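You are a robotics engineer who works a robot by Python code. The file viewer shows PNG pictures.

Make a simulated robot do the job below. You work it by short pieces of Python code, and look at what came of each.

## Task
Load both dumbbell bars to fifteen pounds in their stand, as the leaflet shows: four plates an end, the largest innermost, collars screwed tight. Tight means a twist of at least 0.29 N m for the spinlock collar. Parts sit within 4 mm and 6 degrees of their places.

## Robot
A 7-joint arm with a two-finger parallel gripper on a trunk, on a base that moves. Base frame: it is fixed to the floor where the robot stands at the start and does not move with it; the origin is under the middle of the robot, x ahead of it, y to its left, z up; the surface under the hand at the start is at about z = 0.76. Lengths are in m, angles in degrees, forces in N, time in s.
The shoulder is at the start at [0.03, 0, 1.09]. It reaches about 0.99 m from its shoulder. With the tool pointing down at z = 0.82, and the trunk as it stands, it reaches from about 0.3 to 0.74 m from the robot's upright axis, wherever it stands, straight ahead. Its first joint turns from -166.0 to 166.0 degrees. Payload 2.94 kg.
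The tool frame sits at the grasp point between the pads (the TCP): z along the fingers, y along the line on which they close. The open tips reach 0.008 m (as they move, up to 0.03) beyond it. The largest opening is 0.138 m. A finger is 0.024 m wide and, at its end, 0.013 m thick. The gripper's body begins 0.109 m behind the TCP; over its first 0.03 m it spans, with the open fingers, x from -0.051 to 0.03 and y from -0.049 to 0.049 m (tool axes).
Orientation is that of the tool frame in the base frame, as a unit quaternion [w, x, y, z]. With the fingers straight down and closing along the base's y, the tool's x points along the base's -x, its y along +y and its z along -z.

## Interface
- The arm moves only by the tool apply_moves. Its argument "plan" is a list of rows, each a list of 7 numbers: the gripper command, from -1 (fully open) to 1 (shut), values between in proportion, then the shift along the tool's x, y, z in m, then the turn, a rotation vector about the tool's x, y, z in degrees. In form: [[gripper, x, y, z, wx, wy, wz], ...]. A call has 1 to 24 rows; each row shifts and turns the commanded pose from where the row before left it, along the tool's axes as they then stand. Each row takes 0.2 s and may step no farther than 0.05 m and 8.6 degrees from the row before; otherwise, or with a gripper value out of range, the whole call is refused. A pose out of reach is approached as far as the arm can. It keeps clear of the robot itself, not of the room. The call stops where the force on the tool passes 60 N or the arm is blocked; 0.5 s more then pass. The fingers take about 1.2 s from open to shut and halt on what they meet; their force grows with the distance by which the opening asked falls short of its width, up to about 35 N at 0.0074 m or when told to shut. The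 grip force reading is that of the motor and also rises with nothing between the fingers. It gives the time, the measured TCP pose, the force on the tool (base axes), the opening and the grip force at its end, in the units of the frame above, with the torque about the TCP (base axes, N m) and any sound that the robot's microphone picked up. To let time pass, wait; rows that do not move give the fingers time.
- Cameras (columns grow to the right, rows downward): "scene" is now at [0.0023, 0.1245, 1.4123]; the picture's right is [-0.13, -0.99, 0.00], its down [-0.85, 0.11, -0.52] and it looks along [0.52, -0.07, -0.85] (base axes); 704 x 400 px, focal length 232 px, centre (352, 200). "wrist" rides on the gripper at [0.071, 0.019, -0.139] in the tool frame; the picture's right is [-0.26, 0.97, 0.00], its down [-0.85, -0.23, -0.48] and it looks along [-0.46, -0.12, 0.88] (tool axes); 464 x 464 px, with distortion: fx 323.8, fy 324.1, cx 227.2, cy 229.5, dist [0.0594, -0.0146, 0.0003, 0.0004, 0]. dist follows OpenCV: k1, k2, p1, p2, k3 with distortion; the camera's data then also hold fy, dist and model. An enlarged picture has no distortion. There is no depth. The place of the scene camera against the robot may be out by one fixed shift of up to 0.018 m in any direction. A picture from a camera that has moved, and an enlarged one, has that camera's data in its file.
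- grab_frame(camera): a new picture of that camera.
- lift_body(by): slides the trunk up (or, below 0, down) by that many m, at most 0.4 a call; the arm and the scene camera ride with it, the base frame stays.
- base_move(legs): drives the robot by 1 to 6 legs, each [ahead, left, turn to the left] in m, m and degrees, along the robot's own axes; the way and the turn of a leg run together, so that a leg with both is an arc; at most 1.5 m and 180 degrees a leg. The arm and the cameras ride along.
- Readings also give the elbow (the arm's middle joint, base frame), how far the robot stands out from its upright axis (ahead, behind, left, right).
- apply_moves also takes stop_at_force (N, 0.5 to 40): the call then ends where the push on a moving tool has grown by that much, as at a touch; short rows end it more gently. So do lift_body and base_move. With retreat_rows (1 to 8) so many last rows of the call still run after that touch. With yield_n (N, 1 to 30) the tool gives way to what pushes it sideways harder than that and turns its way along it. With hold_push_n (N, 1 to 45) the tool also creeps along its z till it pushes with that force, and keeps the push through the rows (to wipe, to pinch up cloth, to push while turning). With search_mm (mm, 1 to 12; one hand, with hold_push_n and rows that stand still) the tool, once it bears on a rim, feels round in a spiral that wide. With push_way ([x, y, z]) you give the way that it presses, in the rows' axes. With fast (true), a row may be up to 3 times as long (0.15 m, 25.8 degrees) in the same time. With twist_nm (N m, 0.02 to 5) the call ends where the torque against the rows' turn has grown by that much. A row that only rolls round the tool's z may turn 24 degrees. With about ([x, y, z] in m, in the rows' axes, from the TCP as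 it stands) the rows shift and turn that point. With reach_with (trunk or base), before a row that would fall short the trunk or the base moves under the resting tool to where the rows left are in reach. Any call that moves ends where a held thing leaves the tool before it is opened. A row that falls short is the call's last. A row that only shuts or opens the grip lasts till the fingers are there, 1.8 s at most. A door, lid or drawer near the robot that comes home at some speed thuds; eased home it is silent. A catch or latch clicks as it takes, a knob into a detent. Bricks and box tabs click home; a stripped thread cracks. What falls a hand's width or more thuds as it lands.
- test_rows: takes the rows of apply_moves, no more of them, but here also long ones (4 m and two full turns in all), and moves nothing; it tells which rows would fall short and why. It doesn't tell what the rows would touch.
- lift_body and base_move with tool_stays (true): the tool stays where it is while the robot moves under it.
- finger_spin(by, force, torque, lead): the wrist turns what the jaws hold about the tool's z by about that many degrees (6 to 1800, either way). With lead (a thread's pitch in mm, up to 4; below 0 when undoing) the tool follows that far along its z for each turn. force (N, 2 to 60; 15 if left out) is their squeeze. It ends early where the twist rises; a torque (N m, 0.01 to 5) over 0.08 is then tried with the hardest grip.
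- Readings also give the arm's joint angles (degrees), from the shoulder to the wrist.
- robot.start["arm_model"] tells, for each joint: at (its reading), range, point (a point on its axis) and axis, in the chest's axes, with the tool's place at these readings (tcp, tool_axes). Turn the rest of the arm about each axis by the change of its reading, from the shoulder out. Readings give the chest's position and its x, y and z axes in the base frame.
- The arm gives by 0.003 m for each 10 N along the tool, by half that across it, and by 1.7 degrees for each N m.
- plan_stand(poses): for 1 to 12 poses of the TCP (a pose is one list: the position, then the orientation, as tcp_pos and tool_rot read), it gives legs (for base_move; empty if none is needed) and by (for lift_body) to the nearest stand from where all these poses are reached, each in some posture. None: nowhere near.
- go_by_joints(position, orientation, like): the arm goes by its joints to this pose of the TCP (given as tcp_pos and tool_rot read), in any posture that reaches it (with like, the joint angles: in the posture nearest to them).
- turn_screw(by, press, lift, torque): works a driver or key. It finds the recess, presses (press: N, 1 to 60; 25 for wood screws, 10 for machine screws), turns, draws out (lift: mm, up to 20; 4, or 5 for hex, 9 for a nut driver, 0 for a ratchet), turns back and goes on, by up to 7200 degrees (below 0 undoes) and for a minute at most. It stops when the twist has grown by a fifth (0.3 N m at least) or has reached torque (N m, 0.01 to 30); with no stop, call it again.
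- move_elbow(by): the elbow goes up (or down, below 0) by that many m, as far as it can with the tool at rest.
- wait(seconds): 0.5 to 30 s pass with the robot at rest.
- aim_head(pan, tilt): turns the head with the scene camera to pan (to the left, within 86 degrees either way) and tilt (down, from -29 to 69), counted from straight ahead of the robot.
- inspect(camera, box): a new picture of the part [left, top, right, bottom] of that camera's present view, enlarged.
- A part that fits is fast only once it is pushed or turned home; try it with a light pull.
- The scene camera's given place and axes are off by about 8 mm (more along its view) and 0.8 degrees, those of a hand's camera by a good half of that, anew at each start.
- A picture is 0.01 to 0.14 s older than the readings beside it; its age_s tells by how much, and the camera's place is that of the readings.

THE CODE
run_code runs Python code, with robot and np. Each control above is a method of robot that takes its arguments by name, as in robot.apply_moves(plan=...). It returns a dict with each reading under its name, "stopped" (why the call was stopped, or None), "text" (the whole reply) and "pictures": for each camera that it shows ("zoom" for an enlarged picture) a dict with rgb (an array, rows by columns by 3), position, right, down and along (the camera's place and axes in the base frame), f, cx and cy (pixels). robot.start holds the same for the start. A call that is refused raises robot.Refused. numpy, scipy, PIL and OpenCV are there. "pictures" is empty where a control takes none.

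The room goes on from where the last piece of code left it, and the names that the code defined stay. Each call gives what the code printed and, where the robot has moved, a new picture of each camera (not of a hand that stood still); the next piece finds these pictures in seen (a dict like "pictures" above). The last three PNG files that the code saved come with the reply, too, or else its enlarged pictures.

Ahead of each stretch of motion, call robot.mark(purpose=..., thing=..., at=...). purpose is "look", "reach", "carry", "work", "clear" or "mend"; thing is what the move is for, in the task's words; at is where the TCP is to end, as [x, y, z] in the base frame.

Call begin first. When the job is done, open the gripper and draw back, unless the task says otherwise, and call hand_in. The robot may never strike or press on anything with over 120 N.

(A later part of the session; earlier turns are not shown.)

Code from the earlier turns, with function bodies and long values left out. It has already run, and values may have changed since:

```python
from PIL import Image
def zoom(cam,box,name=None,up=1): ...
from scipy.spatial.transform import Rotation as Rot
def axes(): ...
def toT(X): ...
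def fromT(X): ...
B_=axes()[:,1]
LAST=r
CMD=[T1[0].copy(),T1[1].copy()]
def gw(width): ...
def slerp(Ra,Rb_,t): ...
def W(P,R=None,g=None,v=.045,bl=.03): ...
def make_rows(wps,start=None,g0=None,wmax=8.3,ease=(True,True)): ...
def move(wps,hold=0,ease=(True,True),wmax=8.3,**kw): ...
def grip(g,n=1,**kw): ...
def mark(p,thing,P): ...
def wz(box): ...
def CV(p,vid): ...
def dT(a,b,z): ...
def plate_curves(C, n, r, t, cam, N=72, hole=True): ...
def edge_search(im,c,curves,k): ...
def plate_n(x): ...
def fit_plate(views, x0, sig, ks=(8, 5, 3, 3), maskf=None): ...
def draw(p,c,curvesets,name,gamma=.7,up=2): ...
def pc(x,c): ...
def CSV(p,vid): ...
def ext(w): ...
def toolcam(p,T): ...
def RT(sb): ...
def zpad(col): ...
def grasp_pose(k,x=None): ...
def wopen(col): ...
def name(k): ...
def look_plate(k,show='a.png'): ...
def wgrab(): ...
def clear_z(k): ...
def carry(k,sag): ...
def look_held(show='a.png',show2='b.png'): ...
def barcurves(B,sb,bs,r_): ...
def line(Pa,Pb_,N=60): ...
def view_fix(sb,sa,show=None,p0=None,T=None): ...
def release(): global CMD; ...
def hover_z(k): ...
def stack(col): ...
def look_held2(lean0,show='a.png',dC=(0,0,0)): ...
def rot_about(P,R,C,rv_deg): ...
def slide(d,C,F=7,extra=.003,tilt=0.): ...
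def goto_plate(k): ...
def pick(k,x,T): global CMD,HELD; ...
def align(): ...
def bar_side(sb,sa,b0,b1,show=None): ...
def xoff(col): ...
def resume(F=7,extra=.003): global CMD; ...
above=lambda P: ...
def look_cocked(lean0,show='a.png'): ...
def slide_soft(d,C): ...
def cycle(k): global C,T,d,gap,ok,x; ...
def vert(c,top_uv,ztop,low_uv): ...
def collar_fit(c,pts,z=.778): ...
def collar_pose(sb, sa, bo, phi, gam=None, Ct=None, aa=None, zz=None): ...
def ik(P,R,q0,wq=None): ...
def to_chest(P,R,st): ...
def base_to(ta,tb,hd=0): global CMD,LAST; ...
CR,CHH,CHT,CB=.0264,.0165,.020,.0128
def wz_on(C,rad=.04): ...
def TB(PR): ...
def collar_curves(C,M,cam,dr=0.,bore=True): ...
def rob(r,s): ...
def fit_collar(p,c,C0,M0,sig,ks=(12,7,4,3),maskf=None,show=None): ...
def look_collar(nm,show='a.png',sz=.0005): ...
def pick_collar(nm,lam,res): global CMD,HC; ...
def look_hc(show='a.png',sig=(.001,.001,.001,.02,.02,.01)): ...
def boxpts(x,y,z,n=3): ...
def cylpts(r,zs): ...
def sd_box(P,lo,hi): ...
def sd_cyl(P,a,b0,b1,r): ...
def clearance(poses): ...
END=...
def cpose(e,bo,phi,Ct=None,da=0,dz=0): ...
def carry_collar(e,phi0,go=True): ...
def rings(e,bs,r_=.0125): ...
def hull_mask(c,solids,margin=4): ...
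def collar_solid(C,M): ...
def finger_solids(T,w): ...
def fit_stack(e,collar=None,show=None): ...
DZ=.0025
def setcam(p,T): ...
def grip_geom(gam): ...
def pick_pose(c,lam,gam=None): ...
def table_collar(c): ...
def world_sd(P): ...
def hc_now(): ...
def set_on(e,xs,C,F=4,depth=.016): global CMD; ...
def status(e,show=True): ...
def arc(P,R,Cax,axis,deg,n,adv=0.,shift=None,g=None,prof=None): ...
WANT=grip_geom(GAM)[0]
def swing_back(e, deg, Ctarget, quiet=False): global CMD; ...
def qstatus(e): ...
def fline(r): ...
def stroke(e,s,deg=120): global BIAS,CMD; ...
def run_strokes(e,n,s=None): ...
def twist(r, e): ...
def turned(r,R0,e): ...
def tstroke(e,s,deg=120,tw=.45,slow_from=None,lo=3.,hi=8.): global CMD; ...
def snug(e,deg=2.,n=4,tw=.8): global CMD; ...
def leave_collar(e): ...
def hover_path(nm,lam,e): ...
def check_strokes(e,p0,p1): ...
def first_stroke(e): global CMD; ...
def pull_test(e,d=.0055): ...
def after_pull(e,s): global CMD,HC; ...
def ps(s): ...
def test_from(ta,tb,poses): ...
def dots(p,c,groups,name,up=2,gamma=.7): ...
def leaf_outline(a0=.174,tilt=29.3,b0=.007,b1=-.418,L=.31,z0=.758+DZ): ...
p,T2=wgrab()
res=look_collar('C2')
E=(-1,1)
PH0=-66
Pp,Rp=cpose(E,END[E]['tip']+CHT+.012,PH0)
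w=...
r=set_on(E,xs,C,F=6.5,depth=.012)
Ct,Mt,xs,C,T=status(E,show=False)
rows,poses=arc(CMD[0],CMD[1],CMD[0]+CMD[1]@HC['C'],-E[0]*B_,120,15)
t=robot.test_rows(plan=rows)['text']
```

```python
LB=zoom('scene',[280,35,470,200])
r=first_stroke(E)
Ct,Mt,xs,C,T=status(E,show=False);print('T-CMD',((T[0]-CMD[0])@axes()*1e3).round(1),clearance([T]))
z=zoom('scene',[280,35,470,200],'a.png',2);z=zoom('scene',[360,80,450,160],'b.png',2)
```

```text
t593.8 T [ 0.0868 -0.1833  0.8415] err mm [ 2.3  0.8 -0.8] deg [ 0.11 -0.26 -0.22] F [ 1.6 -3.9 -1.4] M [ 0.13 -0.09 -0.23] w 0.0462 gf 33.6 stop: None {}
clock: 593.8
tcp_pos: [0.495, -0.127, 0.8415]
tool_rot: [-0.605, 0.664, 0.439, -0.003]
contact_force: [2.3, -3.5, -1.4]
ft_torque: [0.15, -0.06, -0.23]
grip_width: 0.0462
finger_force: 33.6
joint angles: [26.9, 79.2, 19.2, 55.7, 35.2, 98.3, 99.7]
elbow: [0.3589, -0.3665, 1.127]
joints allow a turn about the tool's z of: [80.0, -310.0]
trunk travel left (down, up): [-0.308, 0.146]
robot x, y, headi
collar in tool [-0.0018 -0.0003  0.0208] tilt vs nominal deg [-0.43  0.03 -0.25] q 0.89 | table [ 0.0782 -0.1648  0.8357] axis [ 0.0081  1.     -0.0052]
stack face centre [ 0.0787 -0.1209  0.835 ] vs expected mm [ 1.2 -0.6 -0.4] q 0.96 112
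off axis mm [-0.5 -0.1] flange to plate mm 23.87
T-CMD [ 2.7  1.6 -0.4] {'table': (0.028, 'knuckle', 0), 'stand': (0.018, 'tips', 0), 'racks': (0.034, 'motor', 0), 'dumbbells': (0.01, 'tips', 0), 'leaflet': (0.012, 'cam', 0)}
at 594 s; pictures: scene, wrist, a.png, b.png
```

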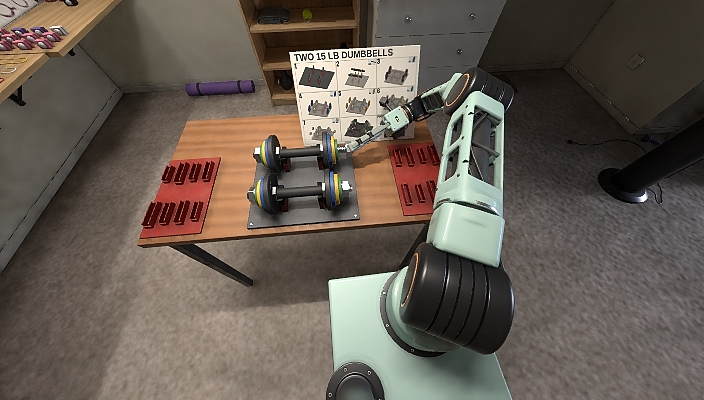

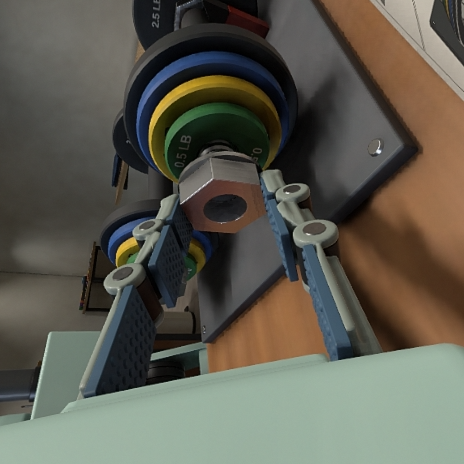

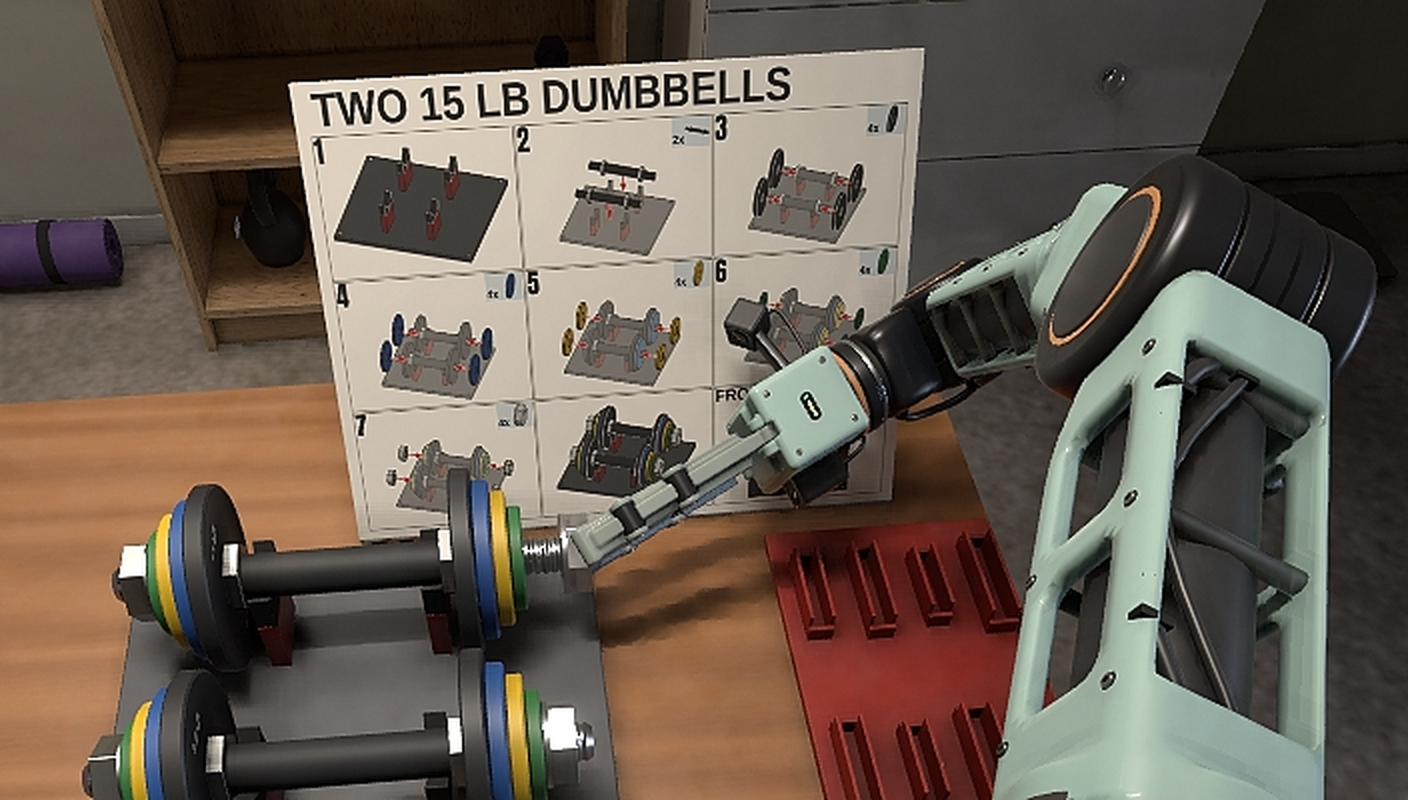

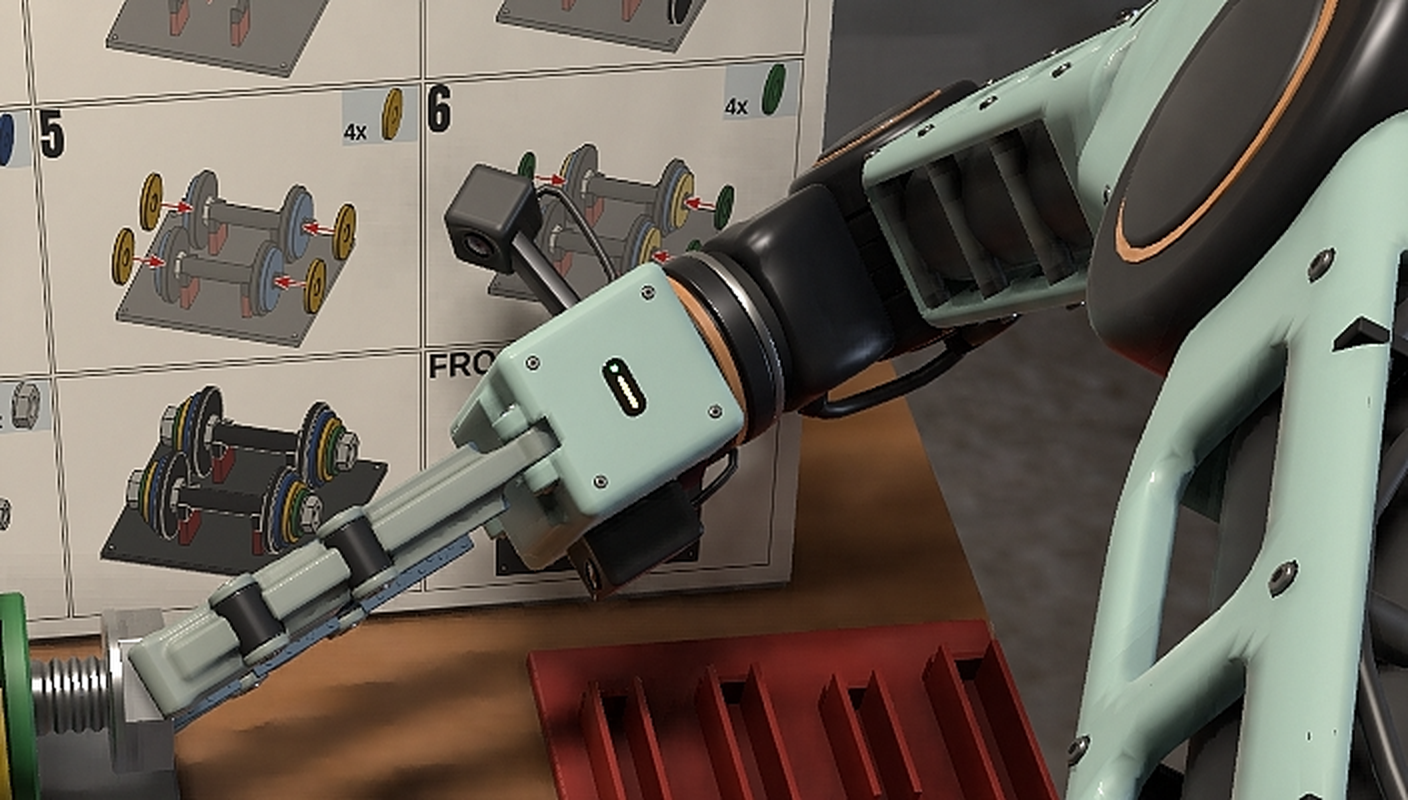

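```python
def fk(r):
    m=robot.start['arm_model'];q=np.radians(np.array(r['joint angles'])-m['at']);R=np.eye(3);t=np.zeros(3);out=[]
    for i in range(7):
        p=R@np.array(m['point'][i])+t;ax=R@np.array(m['axis'][i]);out.append((p,ax))
        Ri=Rot.from_rotvec(ax*q[i]).as_matrix();R=Ri@R;t=Ri@(t-p)+p
    Pc=np.array(r['chest position']);Rc=np.array(r['chest axes']).T
    return [(Pc+Rc@p,Rc@a) for p,a in out],Pc+Rc@(R@np.array(m['tcp'])+t)
J,tc=fk(LAST);print(toT(tc),toT(J[5][0]),J[5][1]@axes())
nn=np.array([.872,0,-.49]);c6=toT(J[5][0]);a6=J[5][1]@axes();dist=-(c6-[.174,0,.758+DZ])@nn;k=abs(a6@nn)
print('drum centre to leaflet plane',dist,'clearance',dist-(.04*k+.04*np.sqrt(1-k*k)))
r=pull_test(E)
s=qstatus(E);ps(s)
```

```text
[ 0.0862 -0.1822  0.842 ] [ 0.1855 -0.4247  0.9148] [0.6101 0.4465 0.6546]
drum centre to leaflet plane 0.06557921307456484 clearance 0.018032677078586974
t594.9 T [ 0.0868 -0.1833  0.8414] err mm [ 2.3  6.3 -0.9] deg [ 0.11 -0.26 -0.22] F [ 1.6  4.8 -0.9] M [-0.13  0.02 -0.09] w 0.0462 gf 33.6 stop: None {}
moved out mm -0.0 pull N 4.8
gap 23.69 off [-0.5 -0.3  1.1] phase -0.6 q 0.93 0.96 xs [ 0.0787 -0.121   0.8349]
at 595 s; pictures: scene, wrist, 1036_zoom.png, 1039_zoom.png
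```

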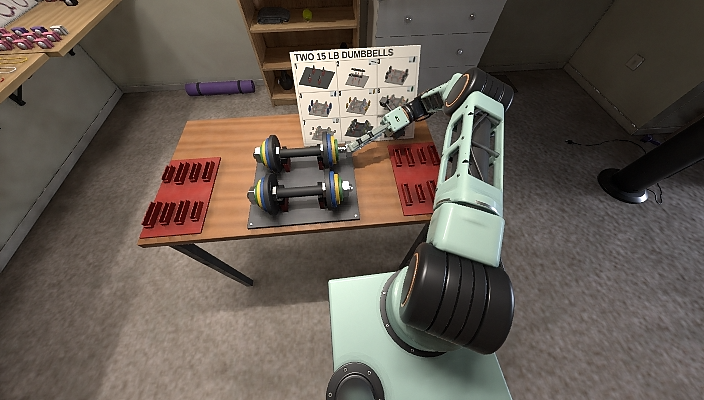

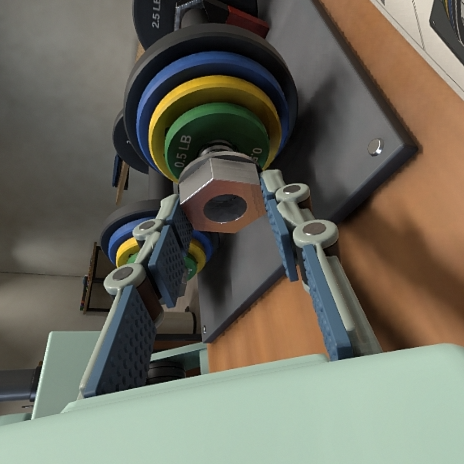

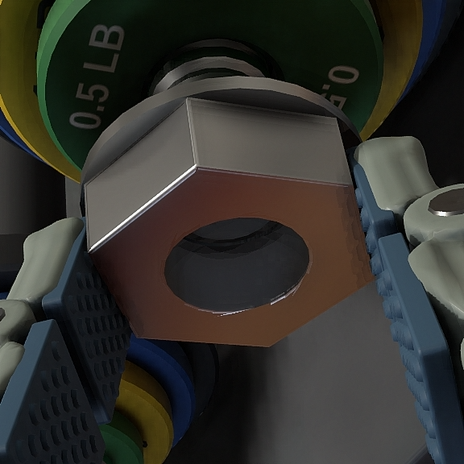

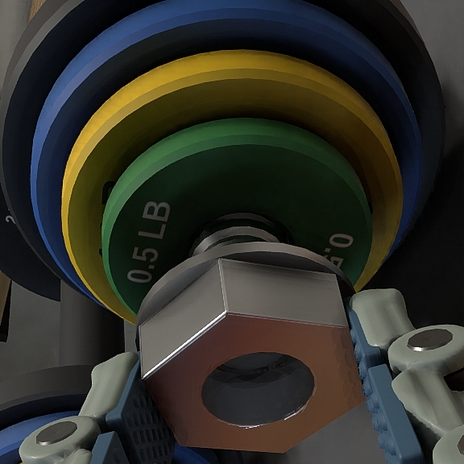

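```python
r=after_pull(E,s)
s=run_strokes(E,2);ps(s);print(LAST['joint angles'],LAST['elbow'],clearance([s['T']]))
```

```text
t595.3 T [ 0.0868 -0.1833  0.8414] err mm [-0.4 -0.7 -0.4] deg [ 0.11 -0.26 -0.22] F [ 1.1  1.9 -0.4] M [-0.03 -0.   -0.05] w 0.0462 gf 34.2 stop: None {}
t598.0 T [ 0.0683 -0.1817  0.8405] err mm [-0.5  0.1  0.9] deg [ 0.18 -0.29  0.06] F [-0.3  0.4 -0.6] M [ 0.    0.   -0.03] w 0.0642 gf 0.1 stop: None {}
gap 23.96 in jaws off [-0.7 -0.   0.8] phase 1.3 q 0.95 0.99 C [ 0.0786 -0.1647  0.836 ]
  stroke: F [1.3 2.5 1. ] M [ 0.3  -0.07  0.11] w 0.0461 gf 20 stop None elbow z 1.1201
gap 21.84 in jaws off [-0.3 -0.1  0.8] phase 1.1 q 0.97 0.98 C [ 0.0783 -0.1627  0.8355]
  stroke: F [-5.2  0.7 -3. ] M [ 0.05 -0.02  0.2 ] w 0.0462 gf 21 stop None elbow z 1.1217
gap 19.62 off [ 2.  -1.4  1.1] phase 1.0 q 0.89 0.98 xs [ 0.0781 -0.1207  0.8358]
[69.5, 81.6, 50.5, 109.5, 41.0, 36.3, -36.0] [0.229, -0.5769, 1.1226] {'table': (0.023, 'knuckle', 0), 'stand': (0.016, 'tips', 0), 'racks': (0.022, 'body', 0), 'dumbbells': (0.008, 'tips', 0), 'leaflet': (0.103, 'tips', 0)}
at 609 s; pictures: scene, wrist, 1056_zoom.png, 1061_zoom.png, 1064_zoom.png
```

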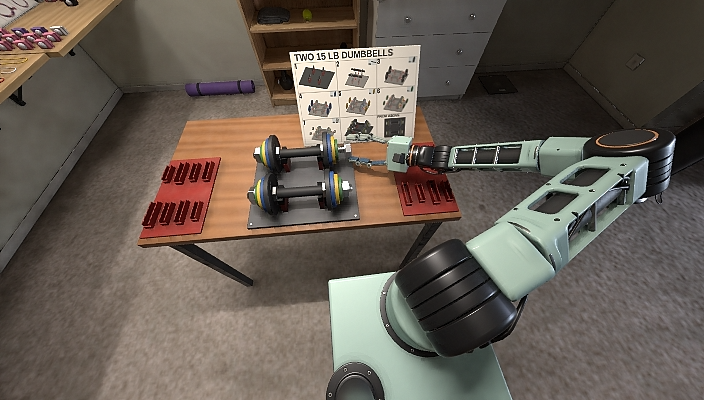

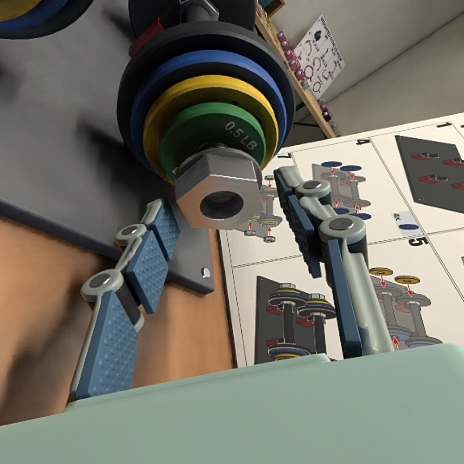

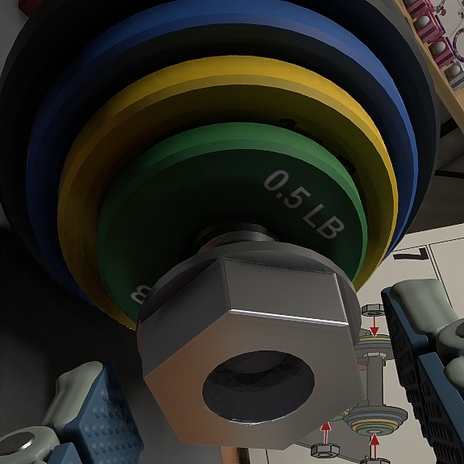

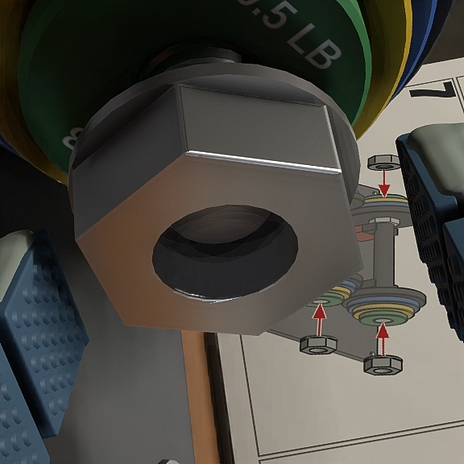

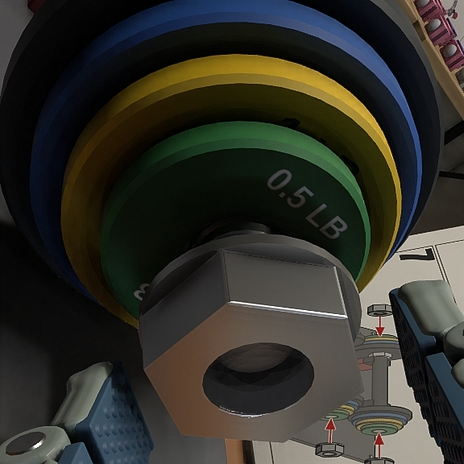

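```python
s=run_strokes(E,5,s);ps(s);print(LAST['joint angles'],LAST['elbow'],clearance([s['T']]))
```

```text
gap 19.62 in jaws off [ 2.  -1.4  1.1] phase 1.0 q 0.89 0.98 C [ 0.079  -0.1603  0.8362]
  stroke: F [ 1.1 -1.6  3. ] M [ 0.14 -0.05  0.16] w 0.0458 gf 21 stop None elbow z 1.1242
gap 17.43 in jaws off [ 0.3 -0.2  0.1] phase 1.0 q 0.95 0.97 C [ 0.079  -0.1586  0.836 ]
  stroke: F [-3.2 -0.8 -0.1] M [-0.03 -0.01  0.17] w 0.0459 gf 20 stop None elbow z 1.1271
gap 15.28 in jaws off [-0.3 -0.  -0.2] phase 1.3 q 0.99 0.99 C [ 0.0788 -0.156   0.8361]
  stroke: F [-3.4 -1.8  0.2] M [ 0.07 -0.02  0.17] w 0.0462 gf 21 stop None elbow z 1.1241
gap 13.23 in jaws off [ 0.1 -0.1 -0.5] phase 1.3 q 0.93 0.96 C [ 0.0788 -0.1548  0.8353]
  stroke: F [-4.3 -1.9 -1.2] M [0.02 0.02 0.18] w 0.0459 gf 21 stop None elbow z 1.1269
gap 11.01 in jaws off [ 1.   0.4 -0.8] phase 1.3 q 0.93 1.00 C [ 0.0788 -0.1523  0.8362]
  stroke: F [-1.7 -1.1 -2.1] M [ 0.06 -0.03  0.16] w 0.0459 gf 20 stop None elbow z 1.1284
gap 9.52 off [-2.5  0.5  0.3] phase 1.2 q 0.98 0.99 xs [ 0.0766 -0.1213  0.8353]
[66.3, 78.9, 47.1, 111.3, 50.6, 37.5, -44.2] [0.239, -0.5652, 1.1358] {'table': (0.022, 'knuckle', 0), 'stand': (0.011, 'knuckle', 0), 'racks': (0.03, 'body', 0), 'dumbbells': (0.008, 'tips', 0), 'leaflet': (0.108, 'tips', 0)}
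at 639 s; pictures: scene, wrist, 1097_zoom.png, 1102_zoom.png, 1105_zoom.png
```

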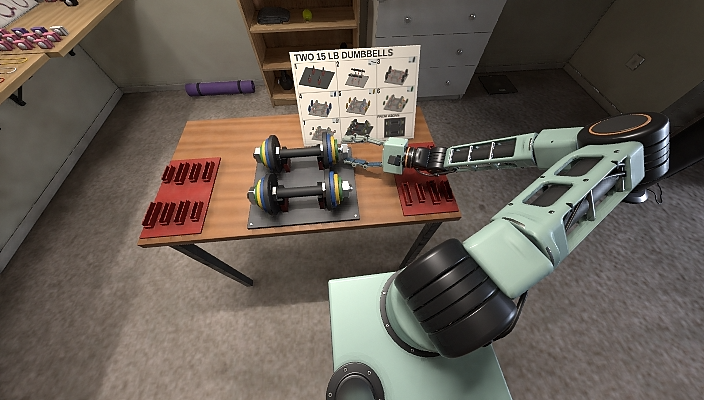

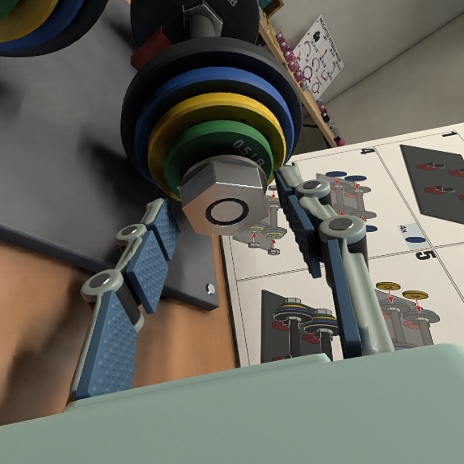

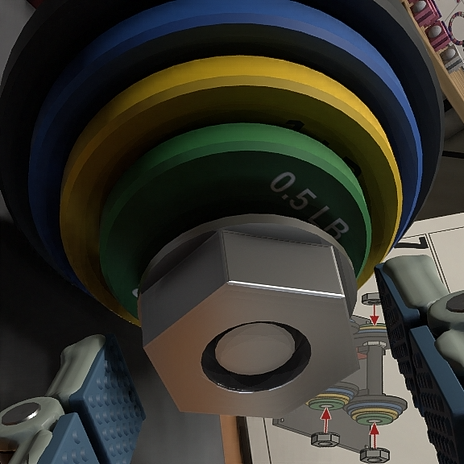

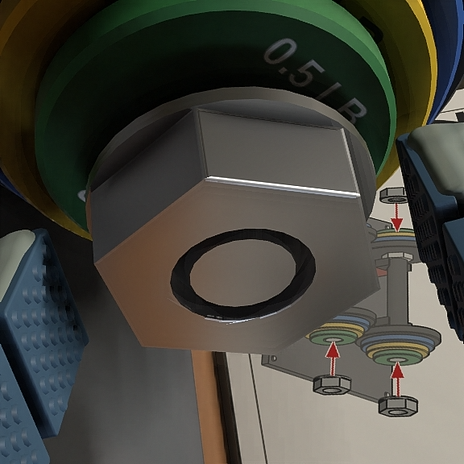

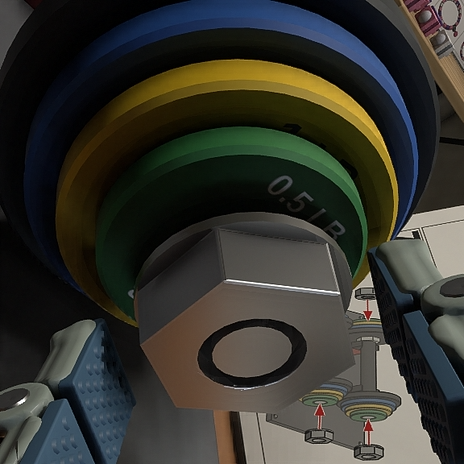

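```python
s=run_strokes(E,4,s);ps(s);print(LAST['joint angles'],LAST['elbow'],clearance([s['T']]))
```

```text
gap 9.52 in jaws off [-2.5  0.5  0.3] phase 1.2 q 0.98 0.99 C [ 0.0778 -0.1508  0.8355]
  stroke: F [-8.3  0.9  3.1] M [0.05 0.01 0.22] w 0.0461 gf 21 stop None elbow z 1.1271
gap 7.20 in jaws off [ 0.9  0.8 -0.3] phase 1.2 q 0.95 0.99 C [ 0.0785 -0.1483  0.8351]
  stroke: F [-3.7  2.3 -0.8] M [0.11 0.01 0.19] w 0.0458 gf 21 stop None elbow z 1.131
gap 5.99 in jaws off [-0.3  0.1 -0. ] phase 1.8 q 0.93 0.98 C [ 0.0782 -0.1466  0.8358]
  stroke: F [-3.3 -0.6  3.7] M [0.31 0.04 0.15] w 0.0461 gf 21 stop None elbow z 1.129
gap 3.65 in jaws off [ 1.2  0.1 -0.8] phase 1.3 q 0.91 1.00 C [ 0.0783 -0.1447  0.8362]
  stroke: F [-3.1 -0.5 -1.5] M [ 0.02 -0.04  0.14] w 0.0460 gf 20 stop None elbow z 1.1326
gap 2.16 off [-1.2  0.4 -0.4] phase 0.1 q 0.97 0.95 xs [ 0.0774 -0.1209  0.8354]
[61.8, 75.1, 42.9, 111.8, 59.1, 41.2, -49.9] [0.2577, -0.5418, 1.1562] {'table': (0.022, 'knuckle', 0), 'stand': (0.01, 'knuckle', 0), 'racks': (0.033, 'body', 0), 'dumbbells': (0.004, 'tips', 0), 'leaflet': (0.106, 'tips', 0)}
at 663 s; pictures: scene, wrist, 1130_zoom.png, 1135_zoom.png, 1138_zoom.png
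```

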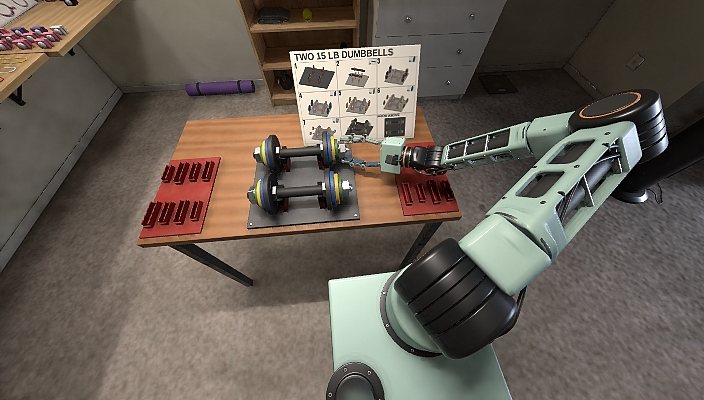

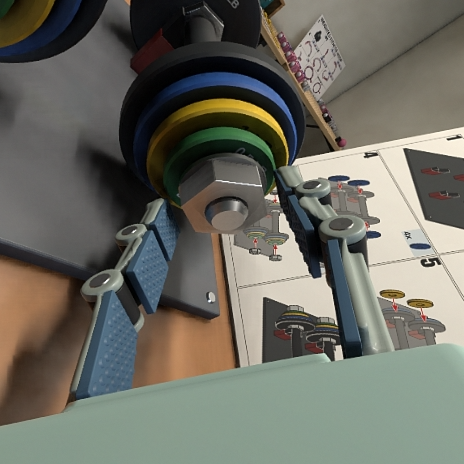

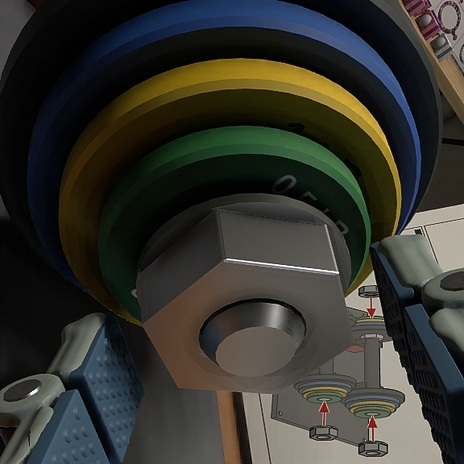

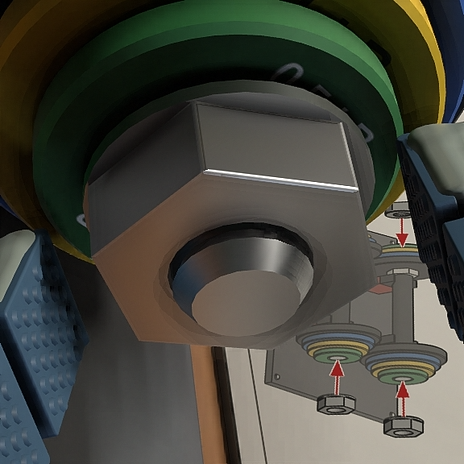

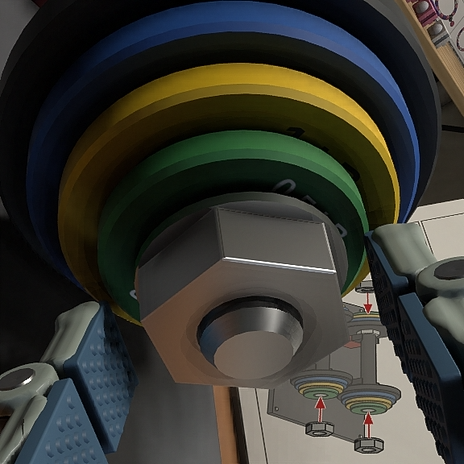

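```python
r,d=tstroke(E,s,tw=.6,lo=5.)
if not r['stopped'] and twist(r,E)<.2:
    r=swing_back(E,120,CMD[0]+CMD[1]@WANT,quiet=True);s=qstatus(E);ps(s)
```

```text
20 rows; turned 120.3 twist 0.03 F [-2.4 -1.   5.3] M [ 0.12  0.03 -0.02] w 0.0460 gf 34 stop None
gap -0.12 off [ 0.4  0.2 -0.5] phase 0.0 q 0.96 0.99 xs [ 0.0769 -0.1219  0.8358]
at 670 s; pictures: scene, wrist, 1144_zoom.png, 1147_zoom.png
```

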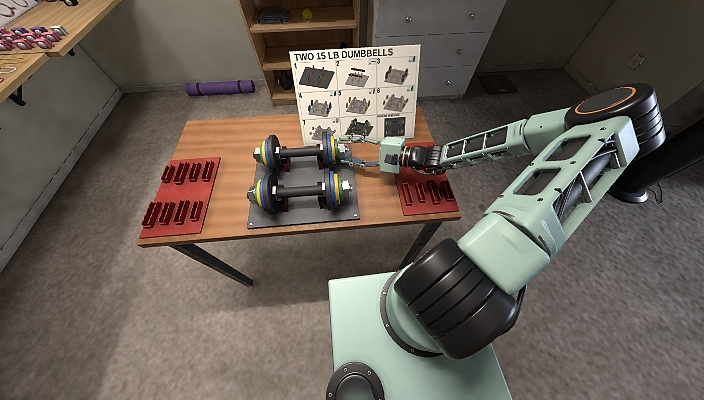

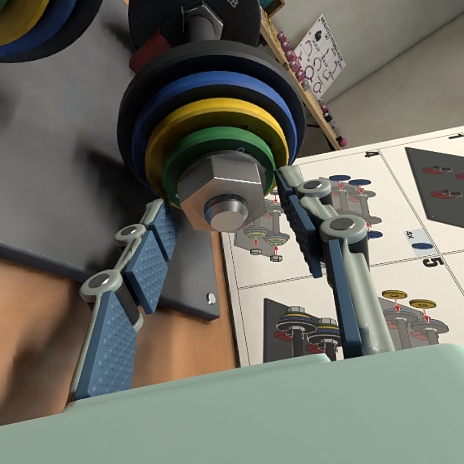

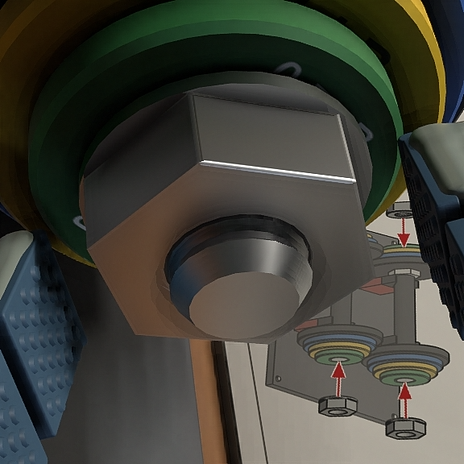

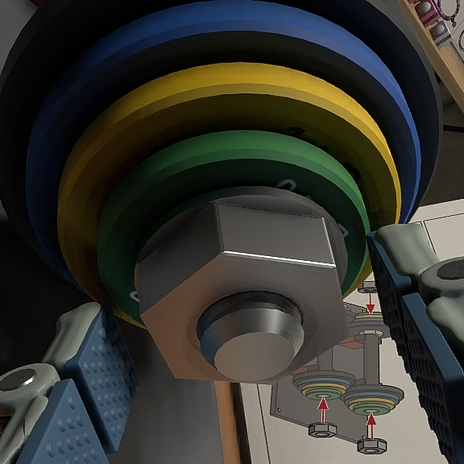

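```python
r,d=tstroke(E,s,deg=108,tw=.5,lo=4.)
if r['stopped']:
    t0=twist(r,E);r=snug(E,float(np.clip((.68-t0)/.118,2,9)),5,tw=1.3)
```

```text
28 rows; turned 70.5 twist -0.43 F [-1.3 -0.2  1.7] M [-0.11  0.44  0.24] w 0.0461 gf 29 stop stopped in row 21: the torque grew by the amount asked; the commanded pose is now the measured one
clock: 675.2
tcp_pos: [0.4811, -0.1022, 0.8453]
tool_rot: [-0.425, 0.554, 0.65, 0.302]
contact_force: [-1.2, -0.4, 1.7]
ft_torque: [-0.2, 0.41, 0.24]
grip_width: 0.0461
finger_force: 29.0
joint angles: [30.8, 59.8, 18.0, 90.1, 46.7, 67.4, 42.9]
elbow: [0.3228, -0.3801, 1.2368]
joints allow a turn about the tool's z of: [140.0, -280.0]
trunk travel left (down, up): [-0.307, 0.147]
robot x, y, heading: [-0.0249, -0.3004, 13.2]
stands out: [0.591, 0.283, 0.283, 0.283]
chest position: [-0.0243, -0.2976, 1.0861]
chest axes: [[0.9739, 0.2268, 0.0], [-0.2268, 0.9739, 0.0], [0.0, 0.0, 1.0]]
head pan, tilt: [-7.3, 58.6]
stopped in row 21: the torque grew by the amount asked; the commanded pose is now the measured one
snug: turned 7.66 twist 0.65 F [ 2.8  0.3 -0.8] M [-0.11 -0.68 -0.01] w 0.0461 gf 28 stop None
at 678 s; pictures: scene, wrist
```

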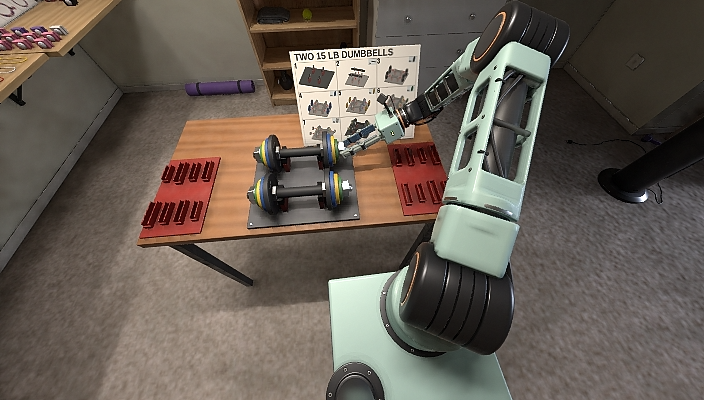

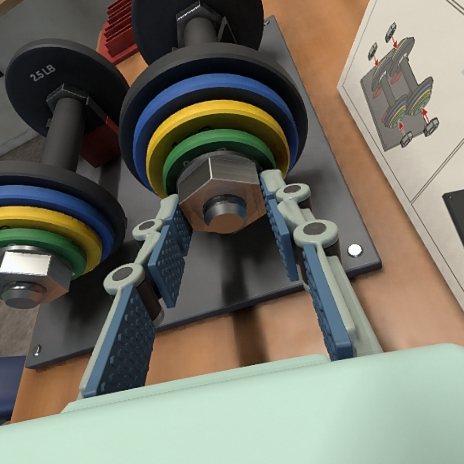

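```python
Pend=fromT([0.0,-.25,.99])
w=[W(CMD[0]+dT(0,-.035,.006),v=.02,bl=.012),W(Pend,g=gw(.09),v=.04)]
rows,poses=make_rows(w,g0=gw(.068));cl=clearance(poses[2:]);t=robot.test_rows(plan=rows)['text'];print(cl,t);assert 'every row' in t and min(v[0] for v in cl.values())>.015
mark('clear','spinlock collar',Pend)
r=grip(gw(.068));r=move(w)
z=zoom('scene',[235,125,375,235],'a.png',2)
```

```text
{'table': (0.079, 'tips', 0), 'stand': (0.068, 'tips', 0), 'racks': (0.083, 'motor', 0), 'dumbbells': (0.026, 'tips', 0), 'leaflet': (0.089, 'knuckle', 0)} every row is in reach
t678.3 T [ 0.0783 -0.156   0.8443] err mm [-1.4  0.3 -0.7] deg [ 0.37 -0.41  0.02] F [-0.6  0.4 -0.8] M [-0.01  0.01 -0.02] w 0.0678 gf 0.0 stop: None {}
t680.4 T [-0.0024 -0.2514  0.9886] err mm [-2.4 -1.4 -1.4] deg [ 0.37 -0.41  0.02] F [-0.1  1.5 -0.3] M [0.02 0.02 0.03] w 0.09 gf 0.2 stop: None {}
at 680 s; pictures: scene, wrist, a.png
```

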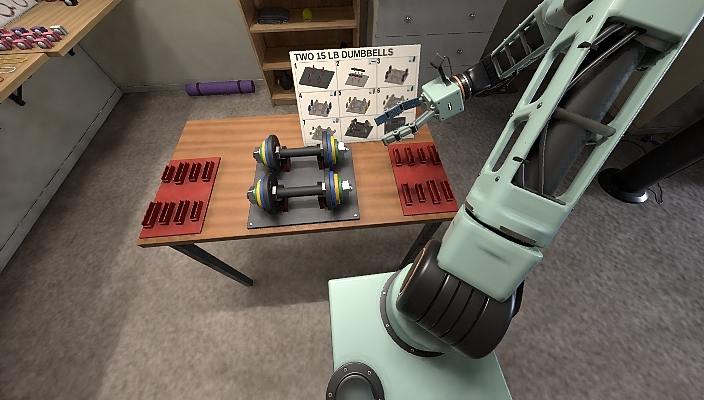

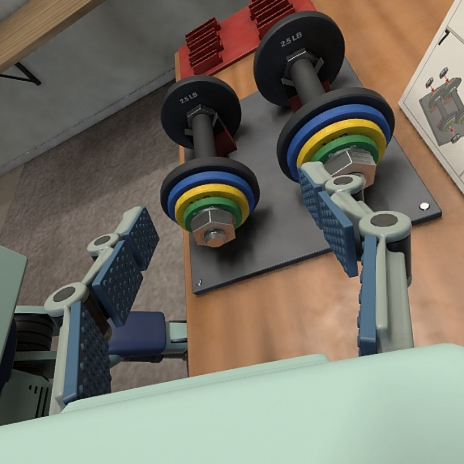

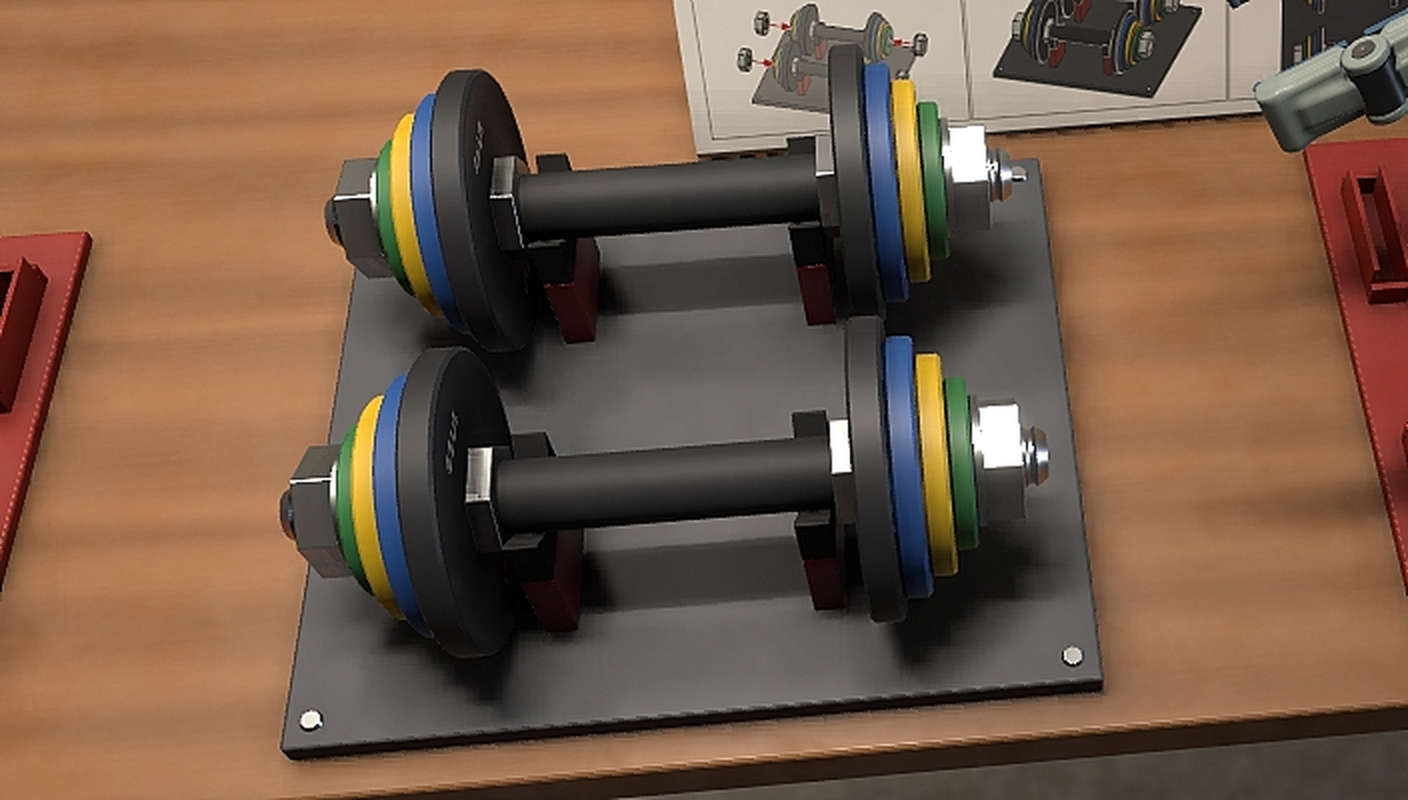

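```python
z1=zoom('scene',[310,125,365,215]);z2=zoom('scene',[245,128,300,222])
im=np.hstack([z2['rgb'],z1['rgb']]);im=(255*(im/255.)**.7).astype(np.uint8);Image.fromarray(im).resize((int(im.shape[1]*1.3),int(im.shape[0]*1.3)),Image.LANCZOS).save('a.png')
p,T=wz([140,0,420,280]);im=(255*(p['rgb']/255.)**.65).astype(np.uint8);Image.fromarray(im).resize((928,928),Image.LANCZOS).save('b.png')
for e in [(-1,-1),(-1,1)]:
    xs,q2,T=fit_stack(e,None,None)
print({k:v for k,v in END.items()})
```

```text
Traceback (most recent call last):
  File "code149", line 3, in <module>
    p,T=wz([140,0,420,280]);im=(255*(p['rgb']/255.)**.65).astype(np.uint8);Image.fromarray(im).resize((928,928),Image.LANCZOS).save('b.png')
    ^^^
ValueError: too many values to unpack (expected 2)
at 680 s; pictures: a.png
```

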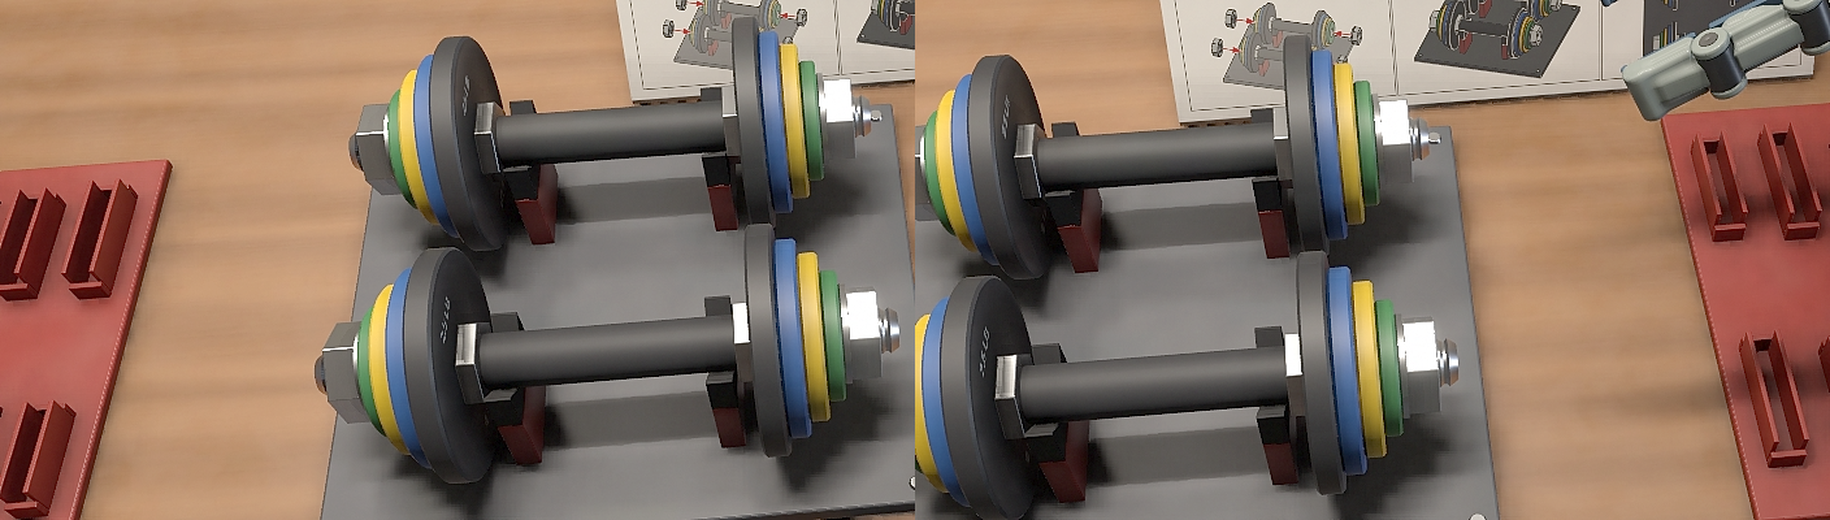

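```python
p=zoom('wrist',[140,0,420,280]);im=(255*(p['rgb']/255.)**.65).astype(np.uint8);Image.fromarray(im).resize((928,928),Image.LANCZOS).save('b.png')
for e in [(-1,-1),(-1,1)]:
    xs,q2,T=fit_stack(e,None,None)
z=zoom('scene',[305,130,365,172],'a.png',2);z=zoom('scene',[308,168,368,213],'c.png',2)
```

```text
stack face centre [-0.079  -0.1218  0.8351] vs expected mm [-0.7  1.  -0.2] q 0.86 138
stack face centre [ 0.0768 -0.1195  0.8351] vs expected mm [-0.7  0.8 -0.3] q 0.92 110
at 680 s; pictures: b.png, a.png, c.png
```

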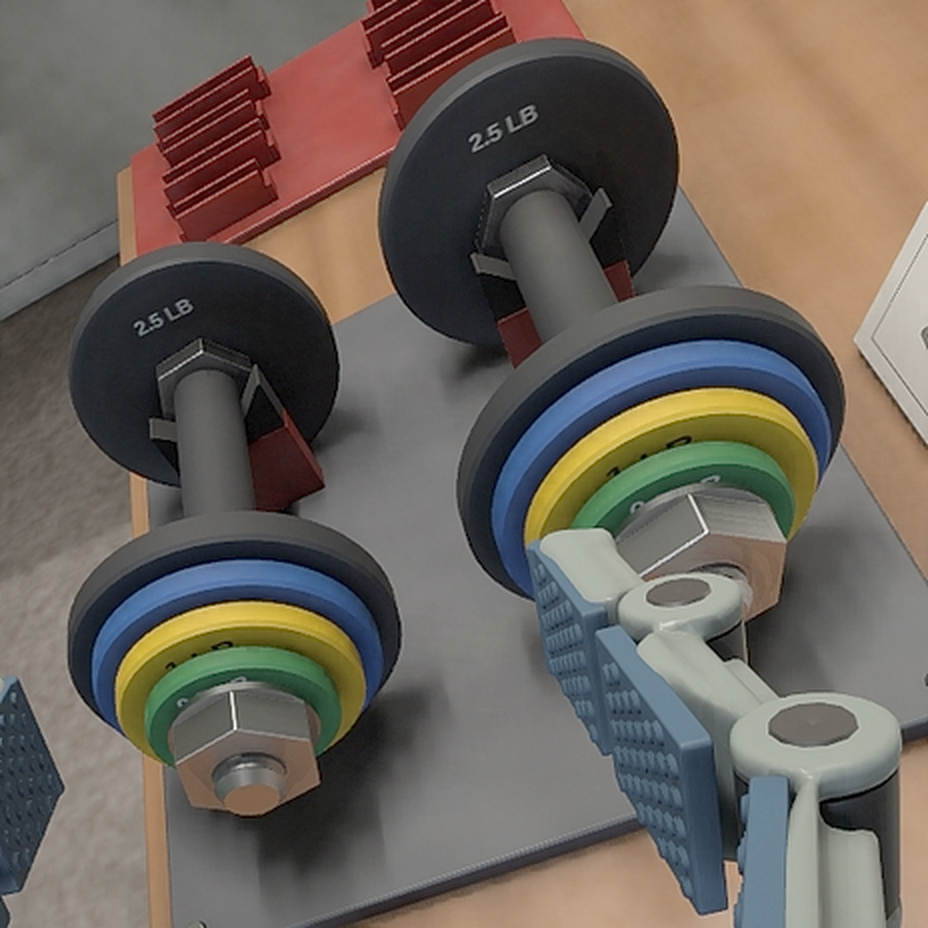

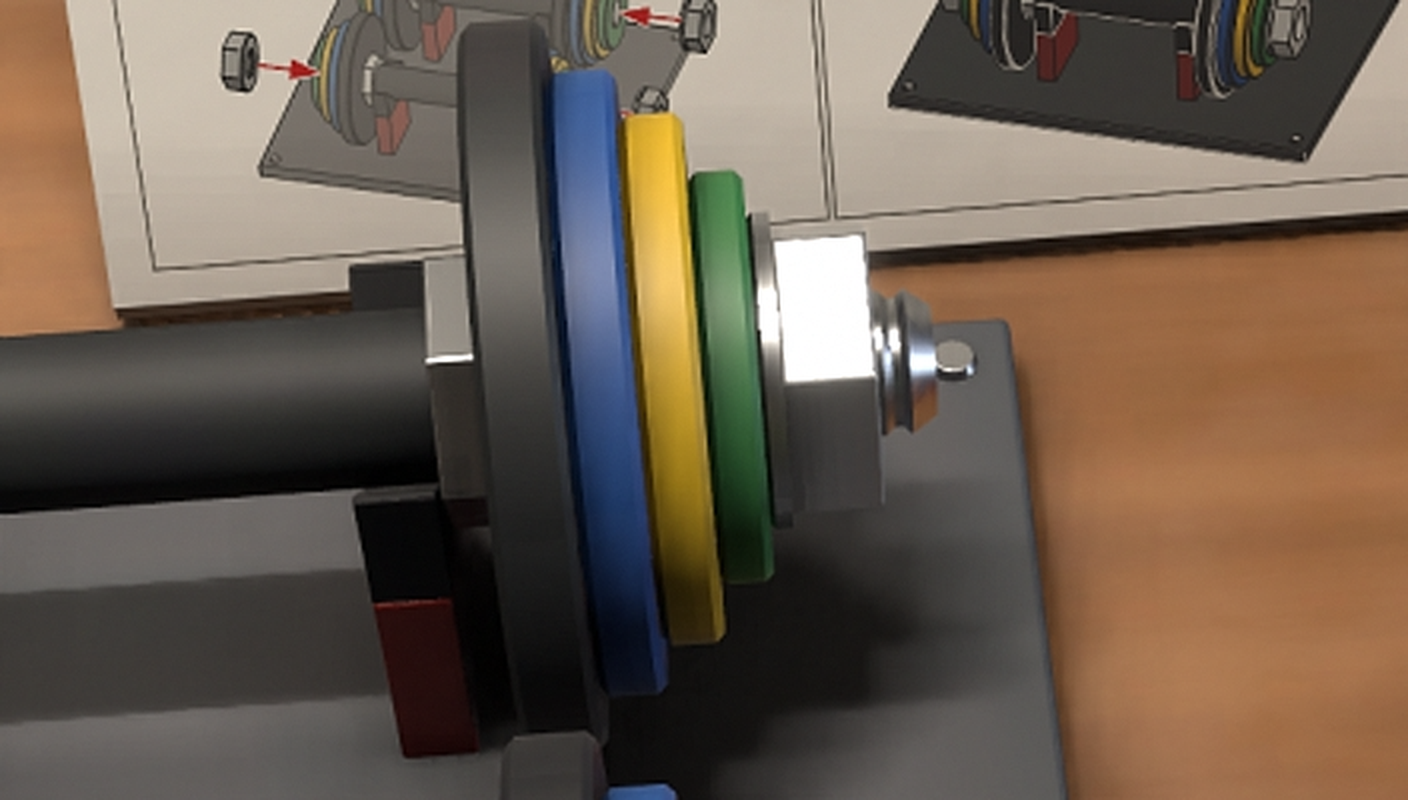

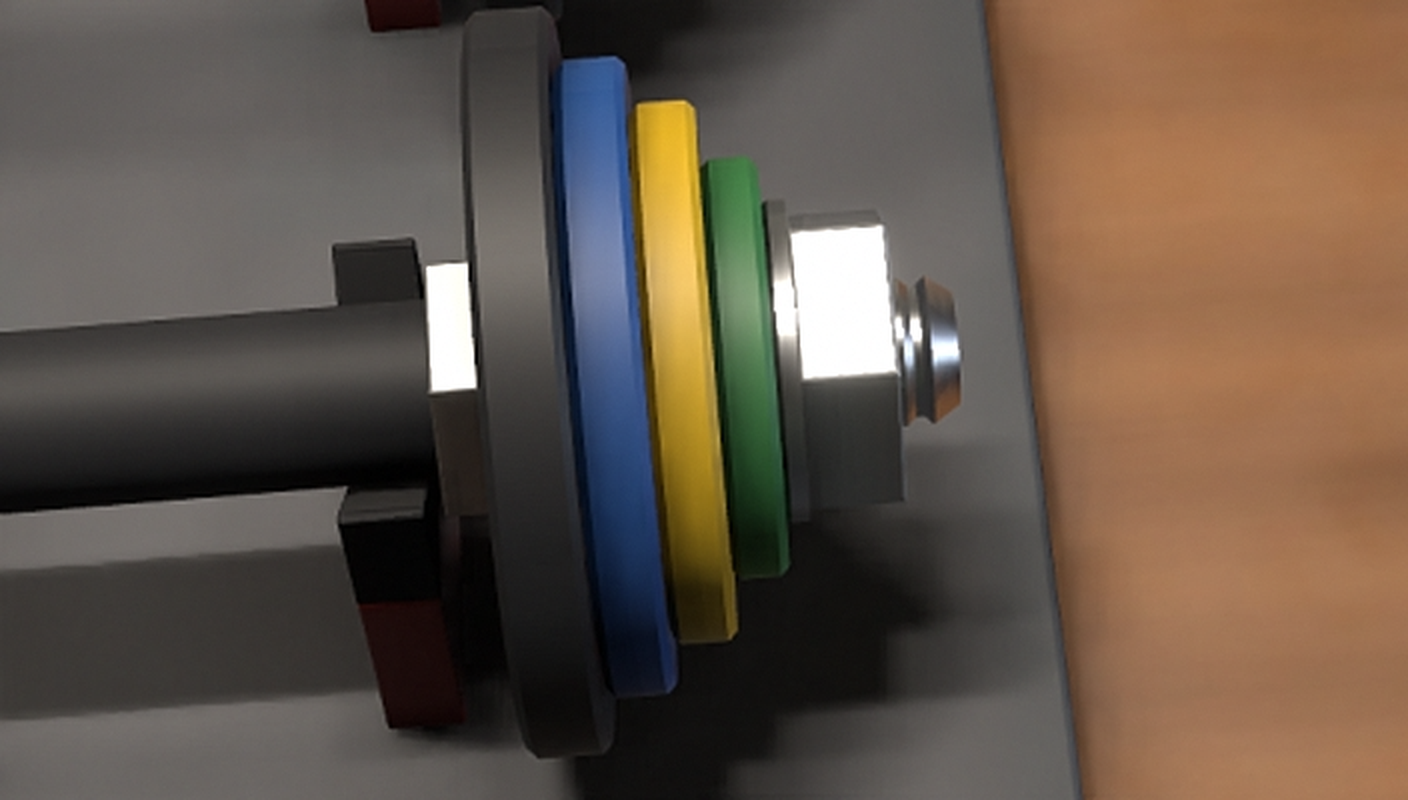

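Request:
hand_in()

```text
Handed in.
```

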